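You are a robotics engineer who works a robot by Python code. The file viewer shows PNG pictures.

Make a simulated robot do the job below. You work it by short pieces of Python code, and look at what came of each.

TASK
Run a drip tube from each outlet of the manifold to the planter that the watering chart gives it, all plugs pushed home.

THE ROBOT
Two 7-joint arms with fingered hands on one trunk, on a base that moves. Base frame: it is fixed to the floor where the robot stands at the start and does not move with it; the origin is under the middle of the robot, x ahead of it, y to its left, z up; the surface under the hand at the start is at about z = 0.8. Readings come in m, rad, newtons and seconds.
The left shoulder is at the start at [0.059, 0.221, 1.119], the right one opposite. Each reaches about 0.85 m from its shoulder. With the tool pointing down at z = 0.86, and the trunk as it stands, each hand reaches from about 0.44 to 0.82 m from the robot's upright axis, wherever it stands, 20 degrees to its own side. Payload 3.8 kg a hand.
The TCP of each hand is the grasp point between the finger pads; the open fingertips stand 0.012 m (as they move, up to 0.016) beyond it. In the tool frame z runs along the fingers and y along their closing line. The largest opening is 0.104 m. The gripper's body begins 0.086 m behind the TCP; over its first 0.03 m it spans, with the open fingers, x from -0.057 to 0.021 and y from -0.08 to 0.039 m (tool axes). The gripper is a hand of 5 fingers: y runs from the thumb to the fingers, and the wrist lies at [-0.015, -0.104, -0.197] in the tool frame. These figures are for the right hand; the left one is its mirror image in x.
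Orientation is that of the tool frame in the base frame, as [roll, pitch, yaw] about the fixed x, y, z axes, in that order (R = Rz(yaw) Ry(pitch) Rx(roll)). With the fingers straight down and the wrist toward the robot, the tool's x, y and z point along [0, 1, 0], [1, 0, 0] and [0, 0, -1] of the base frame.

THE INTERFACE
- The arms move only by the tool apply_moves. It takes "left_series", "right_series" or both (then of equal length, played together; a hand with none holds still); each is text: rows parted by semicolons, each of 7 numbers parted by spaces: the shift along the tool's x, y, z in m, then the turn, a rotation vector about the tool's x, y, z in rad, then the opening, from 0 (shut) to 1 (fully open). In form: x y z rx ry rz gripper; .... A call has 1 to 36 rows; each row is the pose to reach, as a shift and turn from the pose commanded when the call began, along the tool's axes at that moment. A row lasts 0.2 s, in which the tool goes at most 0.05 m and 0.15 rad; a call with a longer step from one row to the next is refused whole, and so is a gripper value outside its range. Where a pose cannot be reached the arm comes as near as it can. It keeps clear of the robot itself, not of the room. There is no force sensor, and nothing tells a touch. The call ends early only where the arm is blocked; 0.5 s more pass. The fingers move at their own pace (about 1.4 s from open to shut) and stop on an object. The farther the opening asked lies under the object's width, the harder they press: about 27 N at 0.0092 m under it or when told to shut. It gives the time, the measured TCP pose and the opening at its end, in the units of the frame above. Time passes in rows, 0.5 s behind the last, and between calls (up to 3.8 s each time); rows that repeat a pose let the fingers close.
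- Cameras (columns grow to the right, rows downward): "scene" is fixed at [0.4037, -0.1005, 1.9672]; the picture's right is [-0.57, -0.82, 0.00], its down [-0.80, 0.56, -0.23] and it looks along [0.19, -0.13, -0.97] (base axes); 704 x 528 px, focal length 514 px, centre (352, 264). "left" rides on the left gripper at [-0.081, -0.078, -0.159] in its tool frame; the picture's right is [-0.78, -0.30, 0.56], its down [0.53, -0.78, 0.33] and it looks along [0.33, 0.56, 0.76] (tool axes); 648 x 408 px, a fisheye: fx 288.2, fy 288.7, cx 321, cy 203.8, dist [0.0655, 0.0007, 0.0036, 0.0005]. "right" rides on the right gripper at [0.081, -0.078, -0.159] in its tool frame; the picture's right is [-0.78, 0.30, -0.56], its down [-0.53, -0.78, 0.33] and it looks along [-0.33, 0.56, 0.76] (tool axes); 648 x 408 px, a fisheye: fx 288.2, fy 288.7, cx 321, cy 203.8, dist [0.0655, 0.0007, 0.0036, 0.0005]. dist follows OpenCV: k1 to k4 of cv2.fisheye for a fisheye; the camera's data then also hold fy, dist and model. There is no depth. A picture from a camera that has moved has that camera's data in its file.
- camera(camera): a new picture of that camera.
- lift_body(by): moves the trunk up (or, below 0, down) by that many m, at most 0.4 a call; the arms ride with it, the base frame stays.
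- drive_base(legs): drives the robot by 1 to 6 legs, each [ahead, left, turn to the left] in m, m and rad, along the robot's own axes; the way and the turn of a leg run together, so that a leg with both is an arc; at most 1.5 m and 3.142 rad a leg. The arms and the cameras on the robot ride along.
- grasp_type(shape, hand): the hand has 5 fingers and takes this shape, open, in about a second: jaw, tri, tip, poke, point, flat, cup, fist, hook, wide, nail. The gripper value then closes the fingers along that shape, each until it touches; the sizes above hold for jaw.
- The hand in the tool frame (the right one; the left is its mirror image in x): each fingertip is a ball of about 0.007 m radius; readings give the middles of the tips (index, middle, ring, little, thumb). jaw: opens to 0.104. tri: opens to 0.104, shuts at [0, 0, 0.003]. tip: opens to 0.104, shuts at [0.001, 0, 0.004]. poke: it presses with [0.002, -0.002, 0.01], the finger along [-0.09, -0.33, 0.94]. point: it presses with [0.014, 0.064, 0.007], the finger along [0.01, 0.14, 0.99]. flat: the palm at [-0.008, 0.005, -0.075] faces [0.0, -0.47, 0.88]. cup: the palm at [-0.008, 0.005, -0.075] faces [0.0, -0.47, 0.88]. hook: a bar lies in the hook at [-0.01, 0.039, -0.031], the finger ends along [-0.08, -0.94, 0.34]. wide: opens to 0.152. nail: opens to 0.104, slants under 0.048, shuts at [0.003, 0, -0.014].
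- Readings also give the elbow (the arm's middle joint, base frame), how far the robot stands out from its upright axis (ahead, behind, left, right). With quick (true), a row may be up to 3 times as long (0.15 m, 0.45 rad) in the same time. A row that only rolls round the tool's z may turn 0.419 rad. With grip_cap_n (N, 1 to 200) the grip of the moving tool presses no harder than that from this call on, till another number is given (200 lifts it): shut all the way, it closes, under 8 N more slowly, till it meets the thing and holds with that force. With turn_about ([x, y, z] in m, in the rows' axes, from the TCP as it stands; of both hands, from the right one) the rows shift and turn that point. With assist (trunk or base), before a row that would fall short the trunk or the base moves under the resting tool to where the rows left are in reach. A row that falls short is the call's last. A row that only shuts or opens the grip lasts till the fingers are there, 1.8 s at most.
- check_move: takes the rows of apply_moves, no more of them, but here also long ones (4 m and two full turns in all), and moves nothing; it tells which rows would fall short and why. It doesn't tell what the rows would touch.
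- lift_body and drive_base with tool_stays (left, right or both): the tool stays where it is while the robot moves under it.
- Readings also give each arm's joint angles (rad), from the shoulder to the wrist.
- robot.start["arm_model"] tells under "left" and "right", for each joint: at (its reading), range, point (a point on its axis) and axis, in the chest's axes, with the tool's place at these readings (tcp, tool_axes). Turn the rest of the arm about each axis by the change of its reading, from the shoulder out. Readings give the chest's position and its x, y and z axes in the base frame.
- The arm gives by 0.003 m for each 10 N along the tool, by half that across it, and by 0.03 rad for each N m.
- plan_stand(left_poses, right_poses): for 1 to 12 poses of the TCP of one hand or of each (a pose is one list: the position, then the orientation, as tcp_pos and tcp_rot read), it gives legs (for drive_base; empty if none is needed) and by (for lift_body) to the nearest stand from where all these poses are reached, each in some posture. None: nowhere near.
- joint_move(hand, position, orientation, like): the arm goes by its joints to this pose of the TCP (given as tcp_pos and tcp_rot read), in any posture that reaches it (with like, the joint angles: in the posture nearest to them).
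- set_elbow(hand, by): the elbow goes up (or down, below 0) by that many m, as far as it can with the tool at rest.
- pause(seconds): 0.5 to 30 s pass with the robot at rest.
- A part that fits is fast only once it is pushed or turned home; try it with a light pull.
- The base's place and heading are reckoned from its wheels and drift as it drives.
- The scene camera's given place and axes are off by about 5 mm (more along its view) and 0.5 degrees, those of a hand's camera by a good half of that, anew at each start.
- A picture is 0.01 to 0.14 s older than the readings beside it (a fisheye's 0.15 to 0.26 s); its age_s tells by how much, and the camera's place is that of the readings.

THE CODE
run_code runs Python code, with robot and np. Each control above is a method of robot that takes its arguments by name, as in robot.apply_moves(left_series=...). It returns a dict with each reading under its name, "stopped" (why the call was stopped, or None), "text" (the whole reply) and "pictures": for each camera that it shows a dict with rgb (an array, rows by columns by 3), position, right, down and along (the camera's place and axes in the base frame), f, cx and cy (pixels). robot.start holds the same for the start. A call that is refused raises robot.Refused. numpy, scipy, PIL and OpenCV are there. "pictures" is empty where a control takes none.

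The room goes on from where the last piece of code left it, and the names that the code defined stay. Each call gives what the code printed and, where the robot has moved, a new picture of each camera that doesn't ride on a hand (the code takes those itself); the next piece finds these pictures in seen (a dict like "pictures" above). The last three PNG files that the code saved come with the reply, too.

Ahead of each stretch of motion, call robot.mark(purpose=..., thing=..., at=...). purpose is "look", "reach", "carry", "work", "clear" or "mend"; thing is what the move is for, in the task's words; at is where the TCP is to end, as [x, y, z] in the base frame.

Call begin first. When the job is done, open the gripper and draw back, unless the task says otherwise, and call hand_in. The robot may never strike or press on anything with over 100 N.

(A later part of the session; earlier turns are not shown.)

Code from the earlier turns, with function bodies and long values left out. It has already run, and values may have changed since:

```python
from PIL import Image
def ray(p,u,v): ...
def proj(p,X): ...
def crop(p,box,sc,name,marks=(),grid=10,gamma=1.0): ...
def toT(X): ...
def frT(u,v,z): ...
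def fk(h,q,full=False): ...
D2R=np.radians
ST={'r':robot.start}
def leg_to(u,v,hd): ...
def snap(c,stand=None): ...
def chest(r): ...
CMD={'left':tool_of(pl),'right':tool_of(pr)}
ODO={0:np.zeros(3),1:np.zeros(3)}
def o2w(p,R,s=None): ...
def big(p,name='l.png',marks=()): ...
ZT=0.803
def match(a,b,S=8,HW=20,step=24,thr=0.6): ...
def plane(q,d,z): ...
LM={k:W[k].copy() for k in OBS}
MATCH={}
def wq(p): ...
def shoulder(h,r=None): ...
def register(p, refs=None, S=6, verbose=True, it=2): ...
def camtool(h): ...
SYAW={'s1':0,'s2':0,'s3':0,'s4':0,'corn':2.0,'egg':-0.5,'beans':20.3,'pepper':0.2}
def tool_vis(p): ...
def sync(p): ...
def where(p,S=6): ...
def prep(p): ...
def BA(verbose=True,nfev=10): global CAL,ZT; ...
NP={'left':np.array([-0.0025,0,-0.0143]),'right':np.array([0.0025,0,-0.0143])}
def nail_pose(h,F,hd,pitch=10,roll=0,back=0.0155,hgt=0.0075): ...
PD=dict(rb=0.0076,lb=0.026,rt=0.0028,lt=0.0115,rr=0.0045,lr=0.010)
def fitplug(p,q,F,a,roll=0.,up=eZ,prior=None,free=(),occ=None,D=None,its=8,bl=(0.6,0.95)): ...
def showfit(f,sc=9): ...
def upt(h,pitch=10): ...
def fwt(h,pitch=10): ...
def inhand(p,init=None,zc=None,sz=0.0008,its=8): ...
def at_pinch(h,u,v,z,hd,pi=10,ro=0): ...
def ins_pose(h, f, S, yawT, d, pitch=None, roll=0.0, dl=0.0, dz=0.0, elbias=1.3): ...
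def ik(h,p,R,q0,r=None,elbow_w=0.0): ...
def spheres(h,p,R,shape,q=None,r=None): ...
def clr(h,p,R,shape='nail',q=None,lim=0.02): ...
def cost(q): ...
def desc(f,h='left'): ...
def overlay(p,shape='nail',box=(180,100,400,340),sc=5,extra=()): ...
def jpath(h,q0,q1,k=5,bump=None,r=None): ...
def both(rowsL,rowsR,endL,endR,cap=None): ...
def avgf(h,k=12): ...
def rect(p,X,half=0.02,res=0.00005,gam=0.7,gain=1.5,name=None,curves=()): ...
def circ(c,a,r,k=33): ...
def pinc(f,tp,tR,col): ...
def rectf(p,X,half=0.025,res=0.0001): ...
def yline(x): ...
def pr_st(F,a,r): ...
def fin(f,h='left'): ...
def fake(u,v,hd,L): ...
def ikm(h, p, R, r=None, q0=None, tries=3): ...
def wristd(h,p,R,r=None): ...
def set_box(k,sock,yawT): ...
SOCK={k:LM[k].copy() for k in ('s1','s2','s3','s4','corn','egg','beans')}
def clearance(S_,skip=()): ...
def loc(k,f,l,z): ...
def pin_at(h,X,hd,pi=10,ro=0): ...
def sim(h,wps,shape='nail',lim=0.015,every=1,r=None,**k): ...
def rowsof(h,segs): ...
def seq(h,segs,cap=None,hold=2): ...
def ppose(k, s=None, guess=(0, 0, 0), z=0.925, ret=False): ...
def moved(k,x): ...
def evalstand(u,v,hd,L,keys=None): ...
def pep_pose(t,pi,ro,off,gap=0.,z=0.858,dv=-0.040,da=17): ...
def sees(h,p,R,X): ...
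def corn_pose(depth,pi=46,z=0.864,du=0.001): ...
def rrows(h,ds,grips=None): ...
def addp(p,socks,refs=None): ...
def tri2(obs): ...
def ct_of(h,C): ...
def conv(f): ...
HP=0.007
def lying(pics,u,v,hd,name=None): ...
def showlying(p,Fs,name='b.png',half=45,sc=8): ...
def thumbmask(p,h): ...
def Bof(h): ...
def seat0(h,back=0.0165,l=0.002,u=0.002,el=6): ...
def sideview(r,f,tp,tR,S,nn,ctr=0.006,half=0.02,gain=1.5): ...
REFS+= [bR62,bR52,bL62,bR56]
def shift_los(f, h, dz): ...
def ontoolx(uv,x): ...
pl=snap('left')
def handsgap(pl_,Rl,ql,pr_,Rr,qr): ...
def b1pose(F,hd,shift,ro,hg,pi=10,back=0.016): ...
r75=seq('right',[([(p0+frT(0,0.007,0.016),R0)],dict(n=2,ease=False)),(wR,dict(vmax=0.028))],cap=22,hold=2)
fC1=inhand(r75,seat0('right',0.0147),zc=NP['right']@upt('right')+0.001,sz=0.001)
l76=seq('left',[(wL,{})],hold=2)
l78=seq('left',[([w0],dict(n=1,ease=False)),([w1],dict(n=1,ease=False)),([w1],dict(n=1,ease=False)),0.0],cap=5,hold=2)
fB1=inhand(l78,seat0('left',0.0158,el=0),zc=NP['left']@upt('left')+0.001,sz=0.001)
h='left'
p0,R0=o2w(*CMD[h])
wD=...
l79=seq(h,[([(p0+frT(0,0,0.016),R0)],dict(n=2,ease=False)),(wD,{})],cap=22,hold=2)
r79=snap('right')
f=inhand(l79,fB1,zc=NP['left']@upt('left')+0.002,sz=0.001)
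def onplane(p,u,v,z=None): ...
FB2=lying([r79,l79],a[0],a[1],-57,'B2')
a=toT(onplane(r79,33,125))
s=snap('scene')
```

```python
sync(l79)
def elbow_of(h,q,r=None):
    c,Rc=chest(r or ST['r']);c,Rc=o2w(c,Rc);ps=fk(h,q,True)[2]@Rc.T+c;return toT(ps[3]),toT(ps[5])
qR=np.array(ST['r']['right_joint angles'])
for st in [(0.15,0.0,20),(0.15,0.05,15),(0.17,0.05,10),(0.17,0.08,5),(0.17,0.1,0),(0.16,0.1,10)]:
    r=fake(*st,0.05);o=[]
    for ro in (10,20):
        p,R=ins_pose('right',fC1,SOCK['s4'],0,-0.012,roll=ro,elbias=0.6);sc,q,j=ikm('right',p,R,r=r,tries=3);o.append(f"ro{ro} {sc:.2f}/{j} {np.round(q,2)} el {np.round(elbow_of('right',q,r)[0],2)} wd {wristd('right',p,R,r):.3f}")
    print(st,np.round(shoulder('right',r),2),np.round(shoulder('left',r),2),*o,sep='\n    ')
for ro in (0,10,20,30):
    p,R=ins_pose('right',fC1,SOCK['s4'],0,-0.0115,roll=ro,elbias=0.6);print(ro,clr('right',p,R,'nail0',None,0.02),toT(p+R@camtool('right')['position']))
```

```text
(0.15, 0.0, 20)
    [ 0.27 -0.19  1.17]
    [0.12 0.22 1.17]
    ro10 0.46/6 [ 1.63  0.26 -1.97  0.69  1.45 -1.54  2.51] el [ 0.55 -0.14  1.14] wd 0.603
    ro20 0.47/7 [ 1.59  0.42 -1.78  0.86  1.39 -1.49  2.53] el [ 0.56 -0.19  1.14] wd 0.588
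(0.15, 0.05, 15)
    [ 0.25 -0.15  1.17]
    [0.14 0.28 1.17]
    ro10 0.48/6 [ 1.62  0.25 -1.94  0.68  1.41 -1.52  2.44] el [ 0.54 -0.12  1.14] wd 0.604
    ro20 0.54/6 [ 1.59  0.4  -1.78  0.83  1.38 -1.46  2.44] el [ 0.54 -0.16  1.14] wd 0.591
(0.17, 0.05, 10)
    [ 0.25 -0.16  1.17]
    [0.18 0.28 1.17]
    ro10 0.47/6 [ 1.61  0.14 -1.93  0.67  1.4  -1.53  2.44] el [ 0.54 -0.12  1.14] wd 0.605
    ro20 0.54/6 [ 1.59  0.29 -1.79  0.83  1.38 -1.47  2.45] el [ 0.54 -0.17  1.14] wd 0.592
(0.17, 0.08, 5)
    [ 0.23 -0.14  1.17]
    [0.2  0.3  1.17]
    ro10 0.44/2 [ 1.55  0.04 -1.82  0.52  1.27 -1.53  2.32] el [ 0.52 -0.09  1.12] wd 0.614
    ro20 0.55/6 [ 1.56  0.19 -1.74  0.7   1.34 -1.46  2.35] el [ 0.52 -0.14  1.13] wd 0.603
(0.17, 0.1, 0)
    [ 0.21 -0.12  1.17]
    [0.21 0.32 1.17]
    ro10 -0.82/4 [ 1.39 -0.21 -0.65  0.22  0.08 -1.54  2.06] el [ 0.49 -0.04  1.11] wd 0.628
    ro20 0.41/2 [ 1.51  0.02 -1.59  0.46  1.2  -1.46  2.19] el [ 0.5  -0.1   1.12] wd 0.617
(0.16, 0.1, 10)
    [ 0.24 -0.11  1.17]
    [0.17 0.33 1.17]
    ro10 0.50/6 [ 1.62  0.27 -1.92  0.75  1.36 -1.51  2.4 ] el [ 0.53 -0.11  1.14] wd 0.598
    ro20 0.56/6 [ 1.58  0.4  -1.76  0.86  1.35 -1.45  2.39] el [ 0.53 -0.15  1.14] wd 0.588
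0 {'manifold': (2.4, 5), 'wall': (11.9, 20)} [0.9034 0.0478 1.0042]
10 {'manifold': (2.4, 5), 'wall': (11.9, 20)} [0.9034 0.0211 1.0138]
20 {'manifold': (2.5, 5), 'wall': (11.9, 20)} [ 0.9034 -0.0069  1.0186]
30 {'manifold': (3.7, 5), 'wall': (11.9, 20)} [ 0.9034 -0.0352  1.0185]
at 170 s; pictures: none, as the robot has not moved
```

```python
import itertools
def viewinfo(hc,wc_,ho,wo):
    X=wo[0]+wo[1]@(NP[ho]+fwt(ho)*0.015);C=wc_[0]+wc_[1]@camtool(hc)['position'];own=wo[0]+wo[1]@camtool(ho)['position']
    d=C-X;e=own-X;ang=np.degrees(np.arccos(d@e/np.linalg.norm(d)/np.linalg.norm(e)));uv=proj(camtool(hc),wc_[1].T@(X-wc_[0]))
    return sees(hc,*wc_,X) and np.hypot(*(uv-[321,204]))<300 and uv[1]>30,ang,np.linalg.norm(d),uv
res=[]
for lv,lz,lh,lp in itertools.product((0.16,0.2,0.24),(0.95,0.98),(-85,-95,-105),(25,35,45)):
    wl=at_pinch('left',0.525,lv,lz,lh,lp,18)
    for ru,rv,rz,rh,rp in itertools.product((0.52,0.56),(-0.08,-0.03),(0.92,0.96),(85,95),(20,30,40)):
        wr=at_pinch('right',ru,rv,rz,rh,rp,0)
        a=viewinfo('left',wl,'right',wr)
        if not a[0]: continue
        b=viewinfo('right',wr,'left',wl)
        if not b[0]: continue
        res.append((min(np.sin(D2R(a[1]))/a[2],np.sin(D2R(b[1]))/b[2]),(lv,lz,lh,lp),(ru,rv,rz,rh,rp),a[1:],b[1:]))
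res.sort(key=lambda x:-x[0]);print(len(res))
for x in res[:6]+[y for y in res if y[1][3]<=35 and y[2][4]<=30][:8]: print(round(x[0],2),x[1],x[2],[np.round(v,2) for v in x[3]],[np.round(v,2) for v in x[4]])
```

```text
1402
3.43 (0.16, 0.95, -95, 45) (0.52, -0.03, 0.96, 95, 40) [np.float64(73.0), np.float64(0.28), array([509.85, 191.24])] [np.float64(72.27), np.float64(0.28), array([144.34, 181.44])]
3.42 (0.16, 0.95, -105, 45) (0.52, -0.03, 0.96, 95, 40) [np.float64(74.11), np.float64(0.28), array([494.08, 160.29])] [np.float64(74.12), np.float64(0.28), array([142.85, 183.27])]
3.38 (0.16, 0.95, -85, 45) (0.52, -0.03, 0.96, 95, 40) [np.float64(71.76), np.float64(0.28), array([521.46, 224.63])] [np.float64(69.97), np.float64(0.28), array([145.54, 179.56])]
3.37 (0.16, 0.95, -105, 35) (0.56, -0.03, 0.96, 95, 40) [np.float64(66.1), np.float64(0.27), array([477.06,  98.23])] [np.float64(64.83), np.float64(0.27), array([115.44, 221.39])]
3.35 (0.16, 0.95, -85, 45) (0.52, -0.03, 0.96, 85, 40) [np.float64(67.64), np.float64(0.28), array([520.71, 222.11])] [np.float64(68.2), np.float64(0.27), array([124.12, 206.62])]
3.35 (0.16, 0.95, -105, 45) (0.52, -0.03, 0.96, 85, 40) [np.float64(70.15), np.float64(0.28), array([492.74, 158.15])] [np.float64(72.5), np.float64(0.27), array([121.91, 210.83])]
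3.3 (0.16, 0.95, -95, 35) (0.52, -0.03, 0.96, 95, 30) [np.float64(59.28), np.float64(0.26), array([524.09, 169.55])] [np.float64(58.9), np.float64(0.26), array([129.45, 160.19])]
3.3 (0.16, 0.95, -105, 35) (0.52, -0.03, 0.96, 95, 30) [np.float64(60.17), np.float64(0.26), array([504.57, 137.53])] [np.float64(60.56), np.float64(0.26), array([127.45, 162.2 ])]
3.23 (0.16, 0.95, -85, 35) (0.52, -0.03, 0.96, 95, 30) [np.float64(58.34), np.float64(0.26), array([538.73, 204.96])] [np.float64(57.04), np.float64(0.26), array([131.1 , 158.07])]
3.15 (0.16, 0.95, -105, 35) (0.52, -0.03, 0.96, 85, 30) [np.float64(56.02), np.float64(0.26), array([502.77, 135.15])] [np.float64(58.66), np.float64(0.25), array([103.63, 190.95])]
3.15 (0.16, 0.95, -85, 35) (0.52, -0.03, 0.96, 85, 30) [np.float64(54.15), np.float64(0.26), array([537.7 , 202.03])] [np.float64(55.11), np.float64(0.25), array([106.72, 186.04])]
3.15 (0.16, 0.95, -95, 35) (0.52, -0.03, 0.96, 85, 30) [np.float64(55.1), np.float64(0.26), array([522.64, 166.88])] [np.float64(56.98), np.float64(0.25), array([105.37, 188.52])]
3.12 (0.16, 0.95, -105, 35) (0.56, -0.03, 0.96, 95, 30) [np.float64(56.61), np.float64(0.27), array([474.99, 100.34])] [np.float64(60.44), np.float64(0.25), array([ 94.2 , 199.06])]
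3.11 (0.16, 0.95, -95, 35) (0.56, -0.03, 0.96, 95, 30) [np.float64(55.76), np.float64(0.27), array([500.07, 127.65])] [np.float64(59.05), np.float64(0.25), array([ 96.28, 196.74])]
at 170 s; pictures: none, as the robot has not moved
```

```python
wl=at_pinch('left',0.524,0.17,0.958,-95,35,19);wr=at_pinch('right',0.55,-0.03,0.95,90,28,0)
print(viewinfo('left',wl,'right',wr),viewinfo('right',wr,'left',wl))
wl0=at_pinch('left',0.528,0.215,1.02,-95,35,19)
sim('left',[wl0,wl],shape='nail0',lim=0.02);sim('right',[wr],shape='nail0',lim=0.02)
r_=fake(0.16,0.08,12,0.05)
for h_,w in (('left',wl),('right',wr)):
    q0=np.array(ST['r'][h_+'_joint angles']);q,_=ik(h_,*w,q0);q2,er=ik(h_,*w,q,r_);print(h_,np.round(q,2),np.round(q2,2),er)
```

```text
(np.True_, np.float64(51.57446943994079), np.float64(0.28301696528413284), array([499.9958, 143.0075])) (np.True_, np.float64(61.88710223663231), np.float64(0.23854600282026311), array([ 68.5572, 180.8667]))
rows 5 every row is in reach
0 [0.524 0.264 1.055] [ 1.2   1.96 -0.99  2.4   1.95 -0.92  0.89] 0.0 {}
1 [0.527 0.234 1.036] [ 1.15  1.85 -0.98  2.42  1.8  -0.9   1.05] 0.0 {}
2 [0.528 0.205 1.01 ] [ 1.1   1.73 -1.    2.43  1.63 -0.88  1.19] 0.0 {'corn_plant': (12.8, 2)}
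3 [0.526 0.183 0.981] [ 1.05  1.63 -1.05  2.43  1.45 -0.86  1.31] 0.0 {'corn_plant': (7.6, 2)}
4 [0.524 0.17  0.958] [ 1.01  1.57 -1.09  2.43  1.32 -0.84  1.39] 0.0 {'corn_plant': (7.2, 2)}
rows 4 every row is in reach
0 [ 0.5   -0.109  0.909] [ 0.72  1.1  -0.87  2.22  1.02 -0.9   0.81] 0.0 {}
1 [ 0.518 -0.08   0.924] [ 0.78  0.97 -0.89  2.2   0.96 -0.99  0.89] 0.0 {}
2 [ 0.537 -0.051  0.939] [ 0.83  0.85 -0.91  2.16  0.91 -1.06  0.97] 0.0 {}
3 [ 0.55 -0.03  0.95] [ 0.87  0.77 -0.92  2.12  0.88 -1.11  1.02] 0.0 {}
left [ 1.09  1.57 -1.17  2.43  1.32 -0.84  1.39] [ 1.25  0.94 -1.27  2.23  1.31 -1.06  1.24] 5.018521938906592e-05
right [ 0.88  0.77 -0.93  2.12  0.88 -1.1   1.03] [-0.15  0.66  0.2   2.51  0.84 -1.39  0.83] 3.1825882883958747
at 170 s; pictures: scene
```

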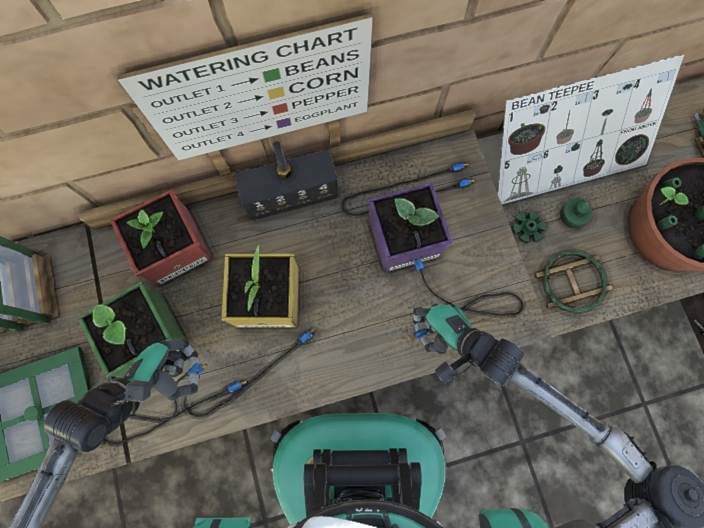

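```python
rl,el=rowsof('left',[([wl0,wl],dict(vmax=0.035))]);rr,er=rowsof('right',[([wr],dict(n=len(rl)))])
robot.mark(purpose='carry',thing='plugs for outlet 4 and outlet 3',at=[float(x) for x in wr[0]])
l80,r80=both(rl+[rl[-1]]*3,rr+[rr[-1]]*3,el,er)
l80=avgf('left');r80=avgf('right');l80['read']=r80['read']=ST['r']
where(l80);where(r80);big(l80,'l.png');big(r80,'r.png')
```

```text
pics 149 150 t 171.7 stopped None []
 qR [0.874, 0.77, -0.922, 2.128, 0.881, -1.107, 1.019] qL [0.951, 1.562, -1.019, 2.417, 1.326, -0.848, 1.379]
reg 151 n 947 dp [ 1.81  0.4   0.24 -0.02 -1.6   0.71] sd [0.16 0.22 0.12 0.53 0.4  0.21]
  seen tcpT [0.5217 0.1645 0.9446] off cmd (T,mm) [ 2.46  0.29 -0.94] mrad(tool) [-1.8  7.4 -0.2]
reg 152 n 801 dp [-0.36  0.24 -0.1  -1.16  0.03 -0.36] sd [0.18 0.25 0.09 0.63 0.47 0.33]
  seen tcpT [ 0.548  -0.0268  0.935 ] off cmd (T,mm) [-2.03 -1.35 -1.21] mrad(tool) [ 2.5 -4.3 -0.2]
at 172 s; pictures: scene, l.png, r.png
```

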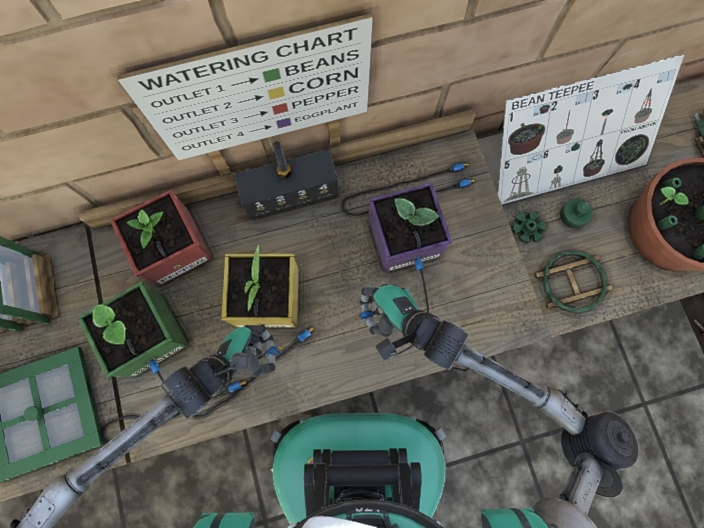

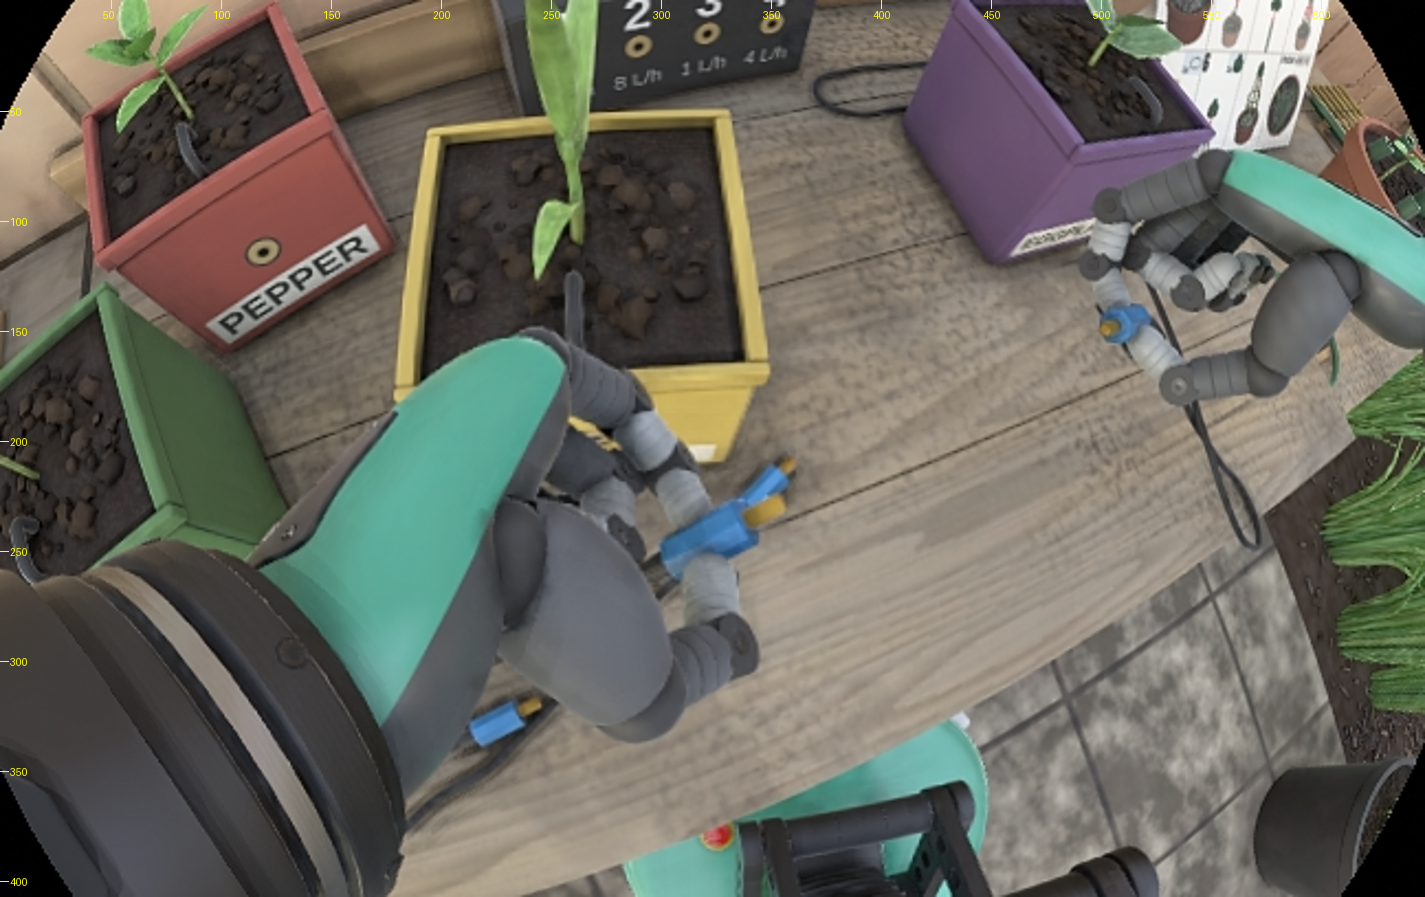

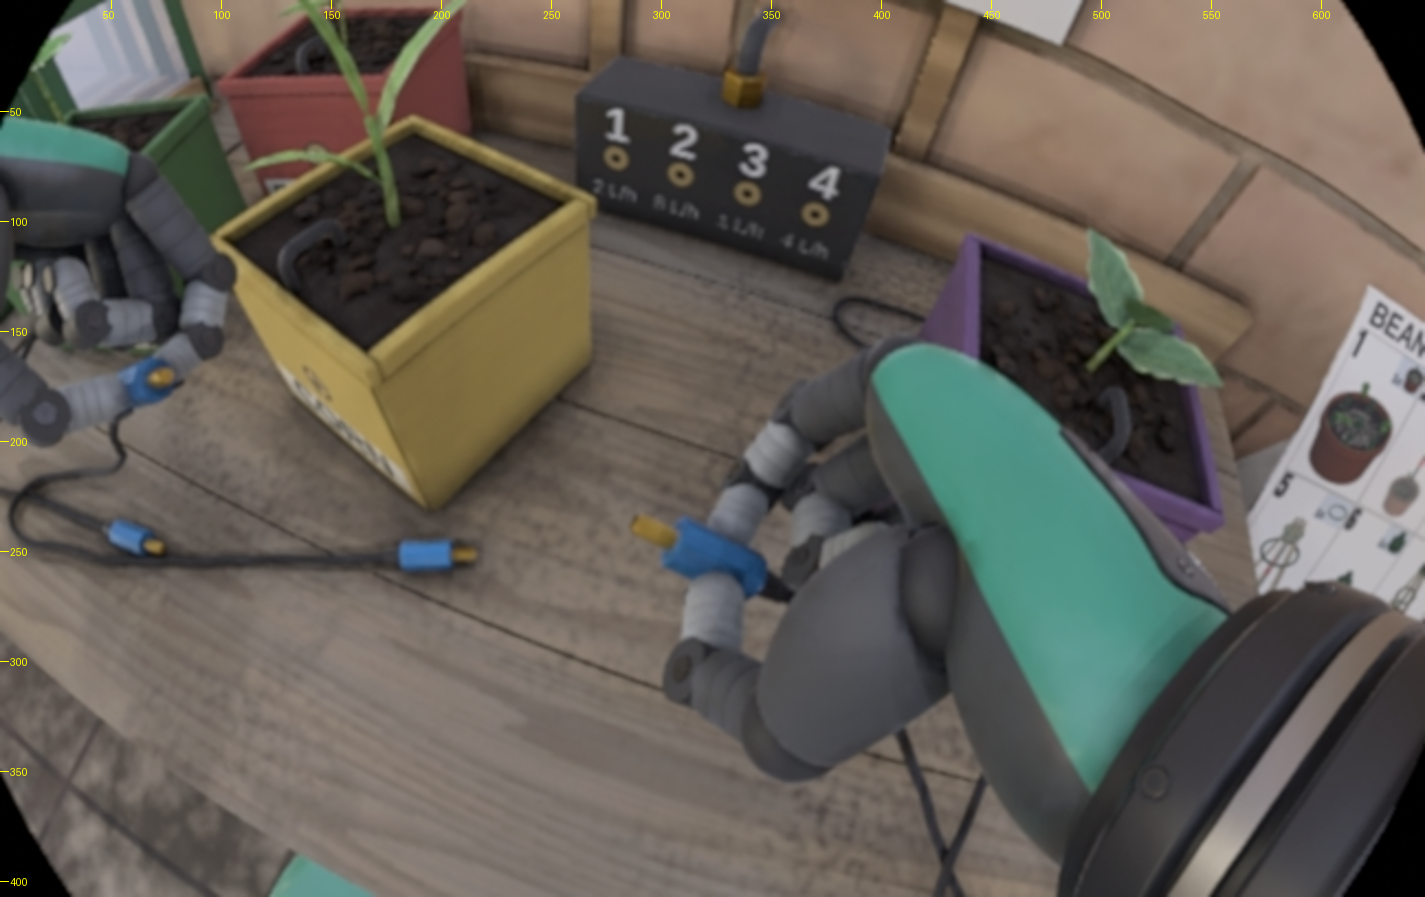

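```python
SYAW['pepper2']=SYAW['pepper'];SYAW['corn2']=SYAW['corn']
b76=addp(l76,['s1','s2','s3','s4','pepper2']);b75=addp(r75,['s1','s3','s4','corn2']);bl80=addp(l80,['s2','s3','pepper2']);br80=addp(r80,['s1','s2','s3','s4','corn2'])
bl=addp(pl,['s2','s4','pepper2','corn2'])
MATCH[(l80['id'],r80['id'])]=match(bl80,br80,S=3);MATCH[(l76['id'],r80['id'])]=match(b76,br80,S=3);MATCH[(l76['id'],r75['id'])]=match(b76,b75,S=3);MATCH[(l80['id'],r75['id'])]=match(bl80,b75,S=3)
import time;t0=time.time();BA(nfev=4);print(time.time()-t0)
```

```text
ring 140 s1 0.89 [ 0.    2.15 -1.56]
  ring 140 s2 0.89 [ 0.    1.72 -1.58]
  ring 140 s3 0.88 [ 0.    1.35 -1.61]
  ring 140 s4 0.88 [-0.    0.87 -1.69]
  ring 140 pepper2 0.78 [-0.46  1.99 -0.91]
  ring 139 s1 0.94 [-0.    0.26 -0.98]
  ring 139 s3 0.94 [-0.    0.27 -0.91]
  ring 139 s4 0.94 [ 0.    0.24 -0.9 ]
  ring 139 corn2 0.46 [ 0.04  0.13 -0.67]
  ring 151 s2 0.91 [ 0.   -0.77 -1.48]
  ring 151 s3 0.91 [ 0.   -0.77 -1.45]
  ring 151 pepper2 0.87 [ 0.06 -0.27 -1.32]
  ring 152 s1 0.94 [ 0.    0.12 -1.29]
  ring 152 s2 0.93 [ 0.    0.25 -1.22]
  ring 152 s3 0.94 [-0.   0.1 -1.2]
  ring 152 s4 0.94 [ 0.    0.06 -1.17]
  no ring 152 corn2 0.38569819927215576
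  ring 137 s2 0.66 [-0.   -1.19 -0.81]
  ring 137 s4 0.91 [ 0.   -1.17 -1.37]
  ring 137 pepper2 0.9 [ 0.22 -0.95 -1.47]
  ring 137 corn2 0.92 [-0.21 -0.74 -0.83]
cost 1340.8 n 29449 ZT 0.80116 +- 0.5
scene [-5.62 -1.28  2.94  1.    1.62 -4.61] +- [1.09 1.08 1.22 0.66 0.83 1.82]
left [-0.41  0.76 -3.89 -2.76 -2.78 -5.13] +- [0.35 0.36 0.49 0.72 0.79 1.03]
right [-1.45 -2.16  7.05 -1.04 -2.41 -1.22] +- [0.57 0.51 0.58 0.89 0.91 1.12]
ODO {1: array([-3.88, -1.1 , -4.6 ])}
DP {79: [-0.4, -0.1, 0.2, 2.6, -1.5, 0.4], 140: [-0.1, 1.1, -2.1, -0.8, -1.9, 1.6], 139: [-0.4, 0.7, -1.3, 2.2, 0.9, 0.0], 151: [1.4, 0.3, 0.2, 0.5, -1.6, 0.3], 152: [-0.2, 0.6, 0.1, -0.2, -0.4, -0.2], 137: [0.9, -0.0, -0.5, -1.5, -0.0, 1.2]}
s1 [0.8571 0.1296 0.856 ] [0.62, 0.13, 0.23, 0.12, 0.2, 0.2, 0.31, 0.34]
s2 [0.8573 0.0797 0.8561] [0.62, 0.23, 0.18, 0.14, 0.14, 0.34, 0.24, 0.16, 0.46, 0.31, 0.2]
s3 [0.8575 0.0299 0.8561] [0.6, 0.12, 0.22, 0.18, 0.16, 0.19, 0.22, 0.19, 0.22, 0.18, 0.3, 0.43, 0.32]
s4 [ 0.8578 -0.0198  0.8561] [0.49, 0.18, 0.17, 0.18, 0.17, 0.14, 0.19, 0.09, 0.18, 0.19, 0.18, 0.2, 0.01, 0.35, 0.32, 0.35, 0.35]
corn [0.629  0.1425 0.8639] [0.09, 0.11, 0.03, 0.06, 0.11, 0.04, 0.01, 0.04, 0.02, 0.09, 0.15, 0.03, 0.12]
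egg [ 0.6149 -0.1754  0.8639] [0.32, 0.07, 0.1, 0.19, 0.1, 0.06, 0.08, 0.09, 0.02, 0.09]
beans [0.5953 0.3923 0.8639] [0.49, 0.04, 0.08, 0.05, 0.05]
pepper2 [0.7727 0.3364 0.8639] [0.31, 0.26, 0.17, 0.05, 0.35, 0.32]
corn2 [0.5992 0.1868 0.8639] [0.22, 0.2, 0.15]
24.691378116607666
at 172 s; pictures: none, as the robot has not moved
```

```python
for k in ('s1','s2','s3','s4'): SOCK[k]=LM[k].copy()
SOCK['pepper']=LM['pepper2'].copy();SOCK['corn']=LM['corn2'].copy();set_box('pepper',SOCK['pepper'],SYAW['pepper']);set_box('corn',SOCK['corn'],SYAW['corn'])
REFS[:]=[prep(a['p']) for a in REFS]+[prep(r80),prep(l76)]
def q_in_tool(po,pown):
    tp,tR=tool_vis(pown);q=dict(wq(po));q['position']=tR.T@(q['position']-tp)
    for k in ('right','down','along'): q[k]=tR.T@q[k]
    return q
def stereo(h,pown,poth,init,zc=0.002,show='a.png',its=2):
    f=inhand(pown,init,zc=NP[h]@upt(h)+zc,sz=0.001);qo=q_in_tool(poth,pown);C=camtool(h)['position']
    for it in range(its):
        def prior(F,a,r,f=f):
            o=[]
            for s in (PD['lt'],-0.018):
                X0=f['F']+f['a']*s;d=X0-C;d/=np.linalg.norm(d);e=F+a*s-X0;o+=list((e-d*(e@d))/0.00015)+[(e@d)/0.004]
            return o+[(r-f['roll'])/0.05]
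        g=fitplug(poth,qo,f['F'],f['a'],f['roll'],up=upt(h),prior=prior,its=10);fin(g,h)
        print('  other:',desc(g,h)[:110],'sd',np.round(g['sd']*1000,2),'cost',round(g['cost'],2))
        d=qo['position']-g['tip']
        def prior2(F,a,r,g=g):
            o=[]
            for s in (PD['lt'],-0.012):
                X0=g['F']+g['a']*s;d=X0-C;d/=np.linalg.norm(d);o+=[((F+a*s-X0)@d)/(0.0002 if s>0 else 0.0005)]
            return o
        f=fitplug(pown,camtool(h),g['F'],g['a'],g['roll'],up=upt(h),prior=prior2,occ=thumbmask(pown,h),its=6);fin(f,h)
        print('  own  :',desc(f,h)[:110],'cost',round(f['cost'],2))
    if show:
        A=showfit(g,16);B=showfit(f,9);o=Image.new('RGB',(max(A.width,B.width),A.height+B.height));o.paste(A,(0,0));o.paste(B,(0,A.height));o.save(show)
    return f
register(l80);register(r80)
fC1=stereo('right',r80,l80,fC1,0.001,'a.png');fB1=stereo('left',l80,r80,f,0.002,'b.png')
```

```text
reg 151 n 1178 dp [ 0.89  0.26 -0.6   1.03 -1.4   0.22] sd [0.09 0.1  0.07 0.23 0.22 0.12]
reg 152 n 1081 dp [-0.   -0.05 -0.56 -0.36 -0.35 -0.5 ] sd [0.09 0.15 0.05 0.35 0.22 0.17]
  inhand 152: pinch->axis(l,u) [1.1 0.5] back 17.2 yaw 2.3 el 2.0 roll 1 tip(f,l,u) [28.6  2.2  1.5] cost 0.124
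  other: id 151 axis(l,u) [1.5 1. ] back 17.5 yaw 2.9 el 2.9 roll 4 tip [28.9  3.   2.5] tipsmid [0.6 0.6 0.6] idx [  1 sd [0.13 0.16 0.08 0.27 0.14 0.25] cost 0.51
  own  : id 152 axis(l,u) [1.4 1.2] back 17.5 yaw 2.6 el 2.8 roll 1 tip [28.9  2.7  2.6] tipsmid [0.6 0.6 0.6] idx [  1 cost 0.13
  other: id 151 axis(l,u) [1.5 1.1] back 17.6 yaw 2.9 el 2.8 roll 5 tip [28.9  3.   2.5] tipsmid [0.6 0.6 0.6] idx [  1 sd [0.13 0.15 0.07 0.28 0.16 0.24] cost 0.51
  own  : id 152 axis(l,u) [1.5 1.3] back 17.5 yaw 2.5 el 2.6 roll 2 tip [28.9  2.7  2.6] tipsmid [0.6 0.6 0.6] idx [  1 cost 0.13
  inhand 151: pinch->axis(l,u) [-2.   2.9] back 18.8 yaw -1.8 el 6.3 roll -0 tip(f,l,u) [29.7 -3.   6.2] cost 0.363
  other: id 152 axis(l,u) [-0.3  0.1] back 17.7 yaw -1.2 el 4.8 roll 1 tip [29.1 -1.   2.5] tipsmid [ 1.  -1.8  1.4] id sd [0.11 0.05 0.07 0.13 0.15 0.17] cost 0.3
  own  : id 151 axis(l,u) [-0.8  0.5] back 17.4 yaw -0.8 el 4.3 roll -0 tip [28.8 -1.1  2.6] tipsmid [ 1.  -1.8  1.4] i cost 0.37
  other: id 152 axis(l,u) [-0.2 -0. ] back 17.3 yaw -1.1 el 4.9 roll 1 tip [28.7 -0.8  2.4] tipsmid [ 1.  -1.8  1.4] id sd [0.11 0.05 0.08 0.12 0.15 0.16] cost 0.29
  own  : id 151 axis(l,u) [-0.7  0.3] back 17.3 yaw -0.7 el 4.3 roll 0 tip [28.8 -1.   2.4] tipsmid [ 1.  -1.8  1.4] id cost 0.37
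at 172 s; pictures: a.png, b.png
```

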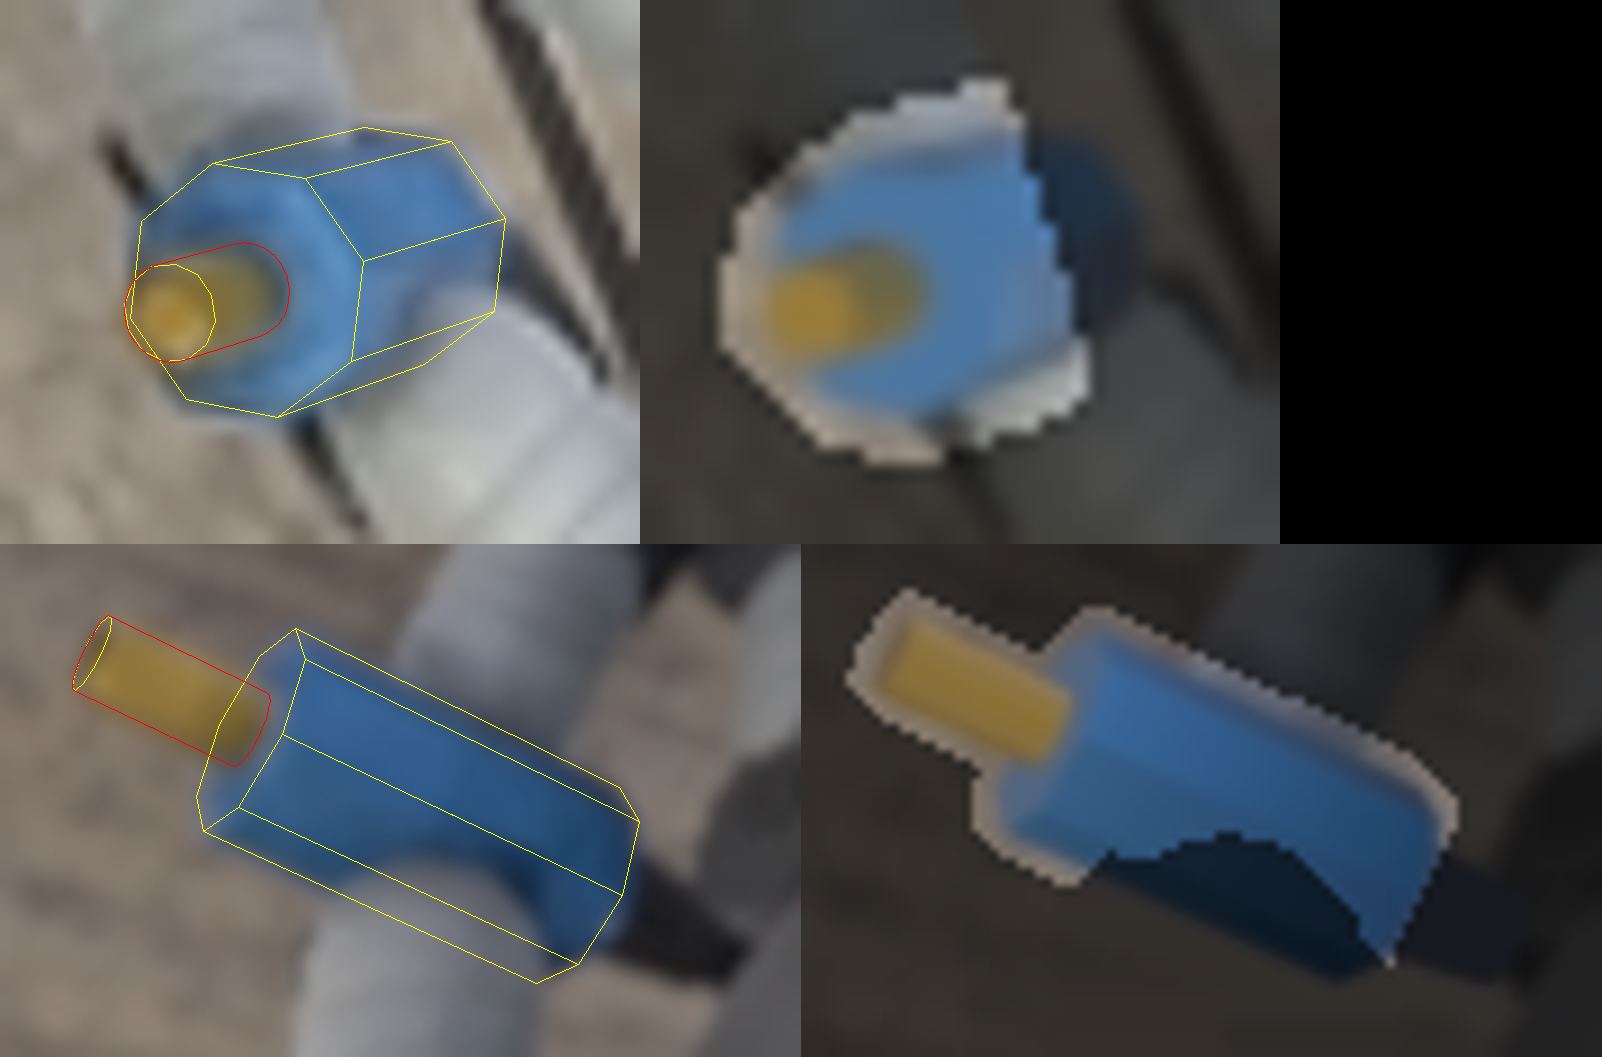

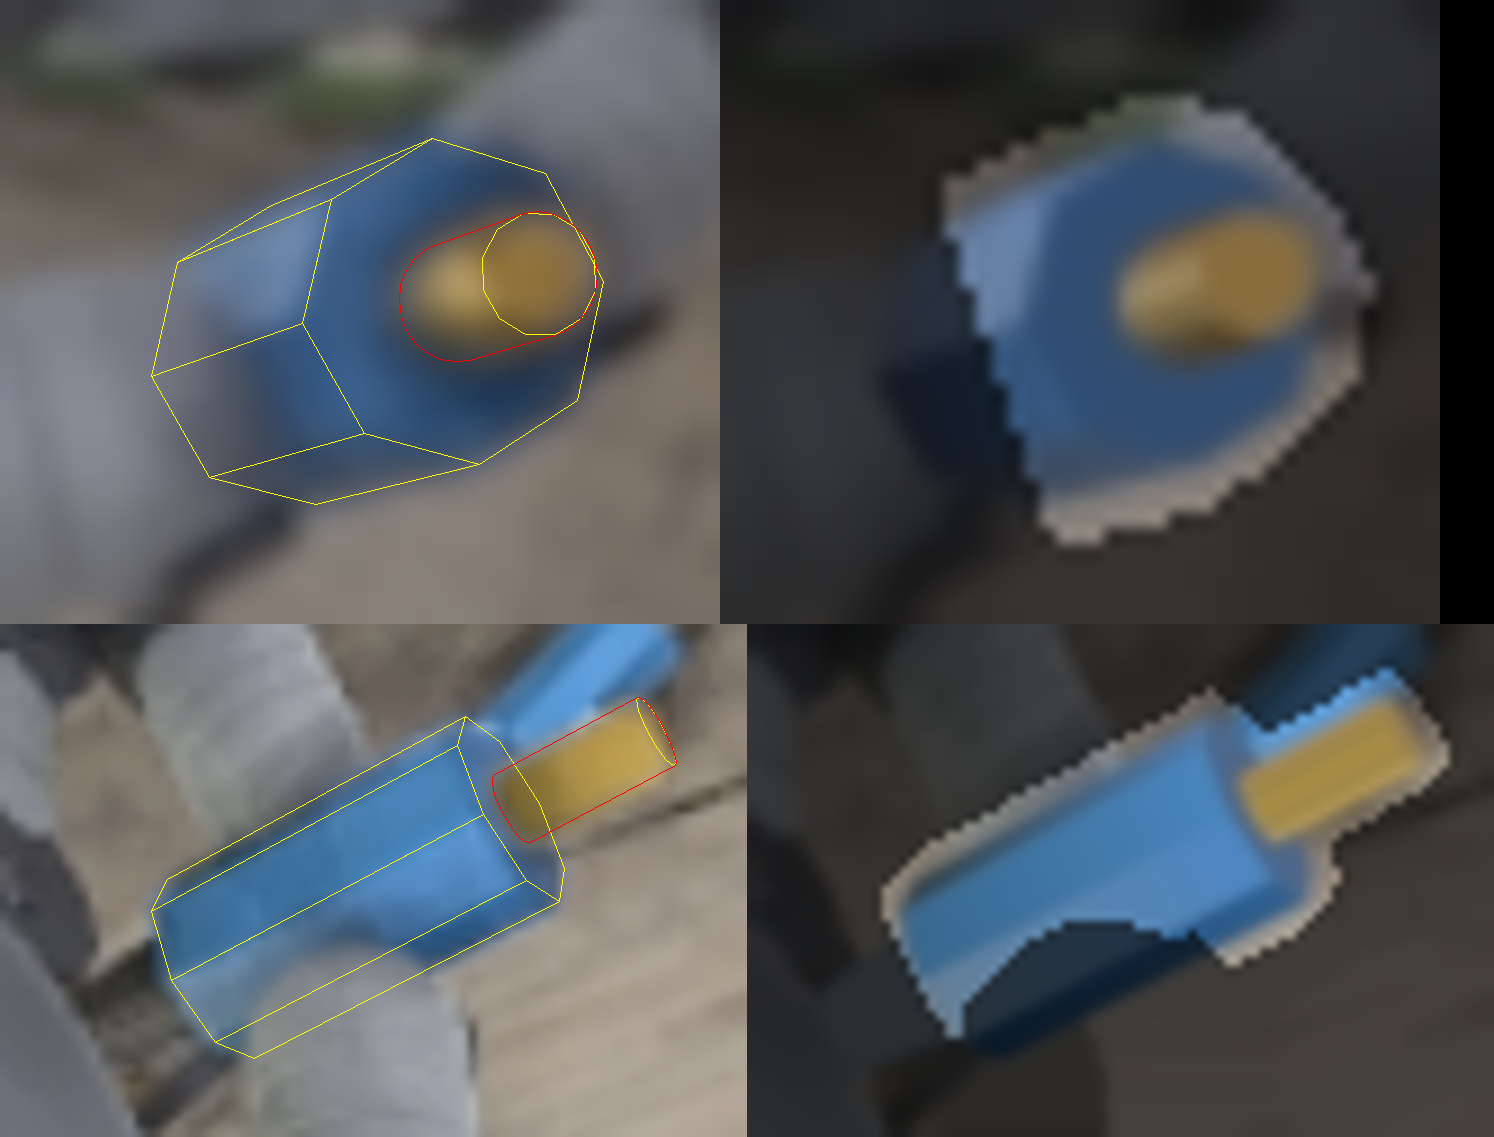

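```python
sync(l80);sync(r80);h='right'
wLane=[at_pinch(h,0.625,-0.02,0.945,72,16,3),at_pinch(h,0.70,-0.012,0.925,52,9,8)]
sim(h,wLane,shape='nail0',lim=0.025)
q,_=ik(h,*wLane[0],np.array(ST['r']['right_joint angles']));q,_=ik(h,*wLane[1],q);ql=np.array(ST['r']['left_joint angles']);wl=o2w(*CMD['left'])
M2=(0.155,0.065,13)
for t in (0.33,0.66,1):
    r_=fake(0.115+(M2[0]-0.115)*t,0.10+(M2[1]-0.10)*t,-15+(M2[2]+15)*t,0.05);q,e1=ik(h,*wLane[1],q,r_);ql,e2=ik('left',*wl,ql,r_);print(np.round(q,2),round(e1,2),np.round(ql,2),round(e2,2))
hov=ins_pose(h,fC1,SOCK['s4'],0,0.02,roll=18,elbias=0.3)
for w in [at_pinch(h,0.75,-0.018,0.895,27,8,14),at_pinch(h,0.79,-0.02,0.868,6,7,18),hov,ins_pose(h,fC1,SOCK['s4'],0,-0.016,roll=18,elbias=0.3)]:
    q,e1=ik(h,*w,q,r_);A=spheres('left',*wl,'nail',ql,r_);B=spheres('right',*w,'nail',q,r_);d=np.linalg.norm(A[:,None,:3]-B[None,:,:3],axis=2)-A[:,None,3]-B[None,:,3]
    print(np.round(q,2),round(e1,2),round(d.min(),3),{k:round(float(v.min())*1000,1) for k,v in clearance(B).items() if v.min()<0.025})
print(leg_to(*M2),ST['r']['stands out'])
```

```text
rows 7 every row is in reach
0 [ 0.564 -0.029  0.949] [ 0.92  0.7  -0.95  2.08  0.81 -1.19  1.08] 0.0 {}
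1 [ 0.586 -0.026  0.948] [ 0.98  0.61 -0.98  2.01  0.73 -1.29  1.16] 0.0 {}
2 [ 0.611 -0.022  0.946] [ 1.04  0.5  -1.03  1.9   0.65 -1.39  1.23] 0.0 {}
3 [ 0.638 -0.019  0.943] [ 1.1   0.39 -1.06  1.75  0.59 -1.48  1.29] 0.0 {}
4 [ 0.663 -0.016  0.937] [ 1.15  0.28 -1.08  1.59  0.56 -1.53  1.35] 0.0 {}
5 [ 0.685 -0.014  0.931] [ 1.19  0.18 -1.09  1.42  0.54 -1.56  1.39] 0.0 {}
6 [ 0.7   -0.012  0.925] [ 1.23  0.1  -1.1   1.29  0.52 -1.57  1.41] 0.0 {}
[ 1.15  0.34 -1.04  1.56  0.53 -1.69  1.52] 0.0 [ 1.01  1.32 -1.03  2.36  1.3  -0.98  1.32] 0.0
[ 1.06  0.55 -0.97  1.78  0.54 -1.78  1.63] 0.0 [ 1.07  1.11 -1.07  2.28  1.3  -1.07  1.24] 0.0
[ 0.95  0.77 -0.87  1.97  0.59 -1.83  1.75] 0.0 [ 1.12  0.92 -1.12  2.19  1.31 -1.13  1.15] 0.0
[ 0.99  0.59 -0.84  1.62  0.56 -1.9   1.99] 0.0 0.169 {}
[ 1.04  0.43 -0.8   1.28  0.53 -1.89  2.2 ] 0.0 0.188 {}
[ 1.09  0.35 -0.8   1.09  0.5  -1.86  2.28] 0.0 0.197 {}
[ 1.21  0.25 -0.81  0.8   0.48 -1.74  2.2 ] 0.0 0.21 {'manifold': -1.8, 'wall': 8.6}
[0.039, -0.034, 0.48] [0.509, 0.36, 0.58, 0.481]
at 172 s; pictures: scene
```

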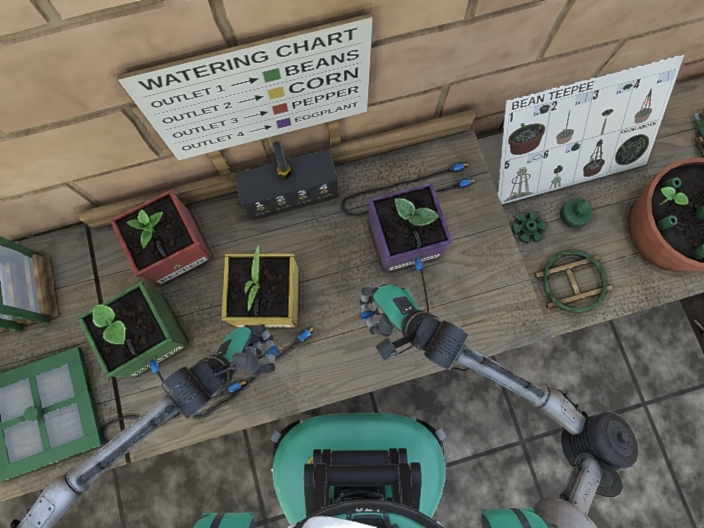

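```python
robot.mark(purpose='carry',thing='plug of the eggplant tube, to outlet 4',at=[float(x) for x in hov[0]])
r81=seq('right',[(wLane,{})],hold=0)
r=robot.drive_base(legs=[leg_to(*M2)],tool_stays='both');ST['r']=r;print(r['text'])
STAND=2;ODO[2]=ODO[1].copy()
l82=snap('left');r82=snap('right');l82['read']=r82['read']=r
register(l82,S=12);register(r82,S=12);big(l82,'l.png');big(r82,'r.png')
```

```text
pic 153 rows 7 t 174.0 stopped None gap 0.0072 tips [0.0034, 0.0105, -0.0137] [0.0029, -0.0118, -0.0158] []
  q [1.225, 0.103, -1.094, 1.288, 0.524, -1.573, 1.407] elbowT [ 0.3597 -0.1969  1.0568]
t: 178.4
left_tcp_pos: [0.5529, -0.0135, 0.9453]
left_tcp_rot: [-2.742, 0.568, 1.372]
left_finger_gap: 0.009
left_shape: nail
left_fingertips: [[-0.004, 0.0093, -0.0148], [0.009, -0.002, -0.0586], [0.0248, -0.0036, -0.0664], [0.0374, -0.006, -0.0713], [-0.0035, -0.013, -0.0163]]
left_joint angles: [1.112, 0.922, -1.119, 2.169, 1.321, -1.127, 1.136]
left_elbow: [0.4367, 0.4184, 1.0784]
right_tcp_pos: [0.6598, -0.2419, 0.9113]
right_tcp_rot: [-2.997, -0.158, 0.547]
right_finger_gap: 0.0071
right_shape: nail
right_fingertips: [[0.0034, 0.0105, -0.0137], [-0.0084, -0.0018, -0.0594], [-0.0251, -0.0045, -0.0665], [-0.0368, -0.006, -0.0707], [0.0029, -0.0118, -0.0158]]
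right_joint angles: [0.941, 0.742, -0.871, 1.937, 0.572, -1.822, 1.723]
right_elbow: [0.3437, -0.4122, 1.0307]
trunk travel left (down, up): [-0.25, 0.206]
robot x, y, heading: [0.1692, 0.0132, -0.125]
stands out: [0.56, 0.355, 0.509, 0.479]
chest position: [0.1721, 0.0126, 1.1774]
chest axes: [[0.9859, -0.1233, -0.1129], [0.124, 0.9923, -0.0003], [0.1121, -0.0137, 0.9936]]
reg 154 n 1282 dp [-1.5   1.92 -0.82  0.55 -2.73 -4.78] sd [0.07 0.1  0.07 0.21 0.16 0.1 ]
reg 155 n 546 dp [-3.18  2.   -3.08  0.93 -2.09 -6.31] sd [0.17 0.16 0.07 0.45 0.52 0.28]
at 178 s; pictures: scene, l.png, r.png
```

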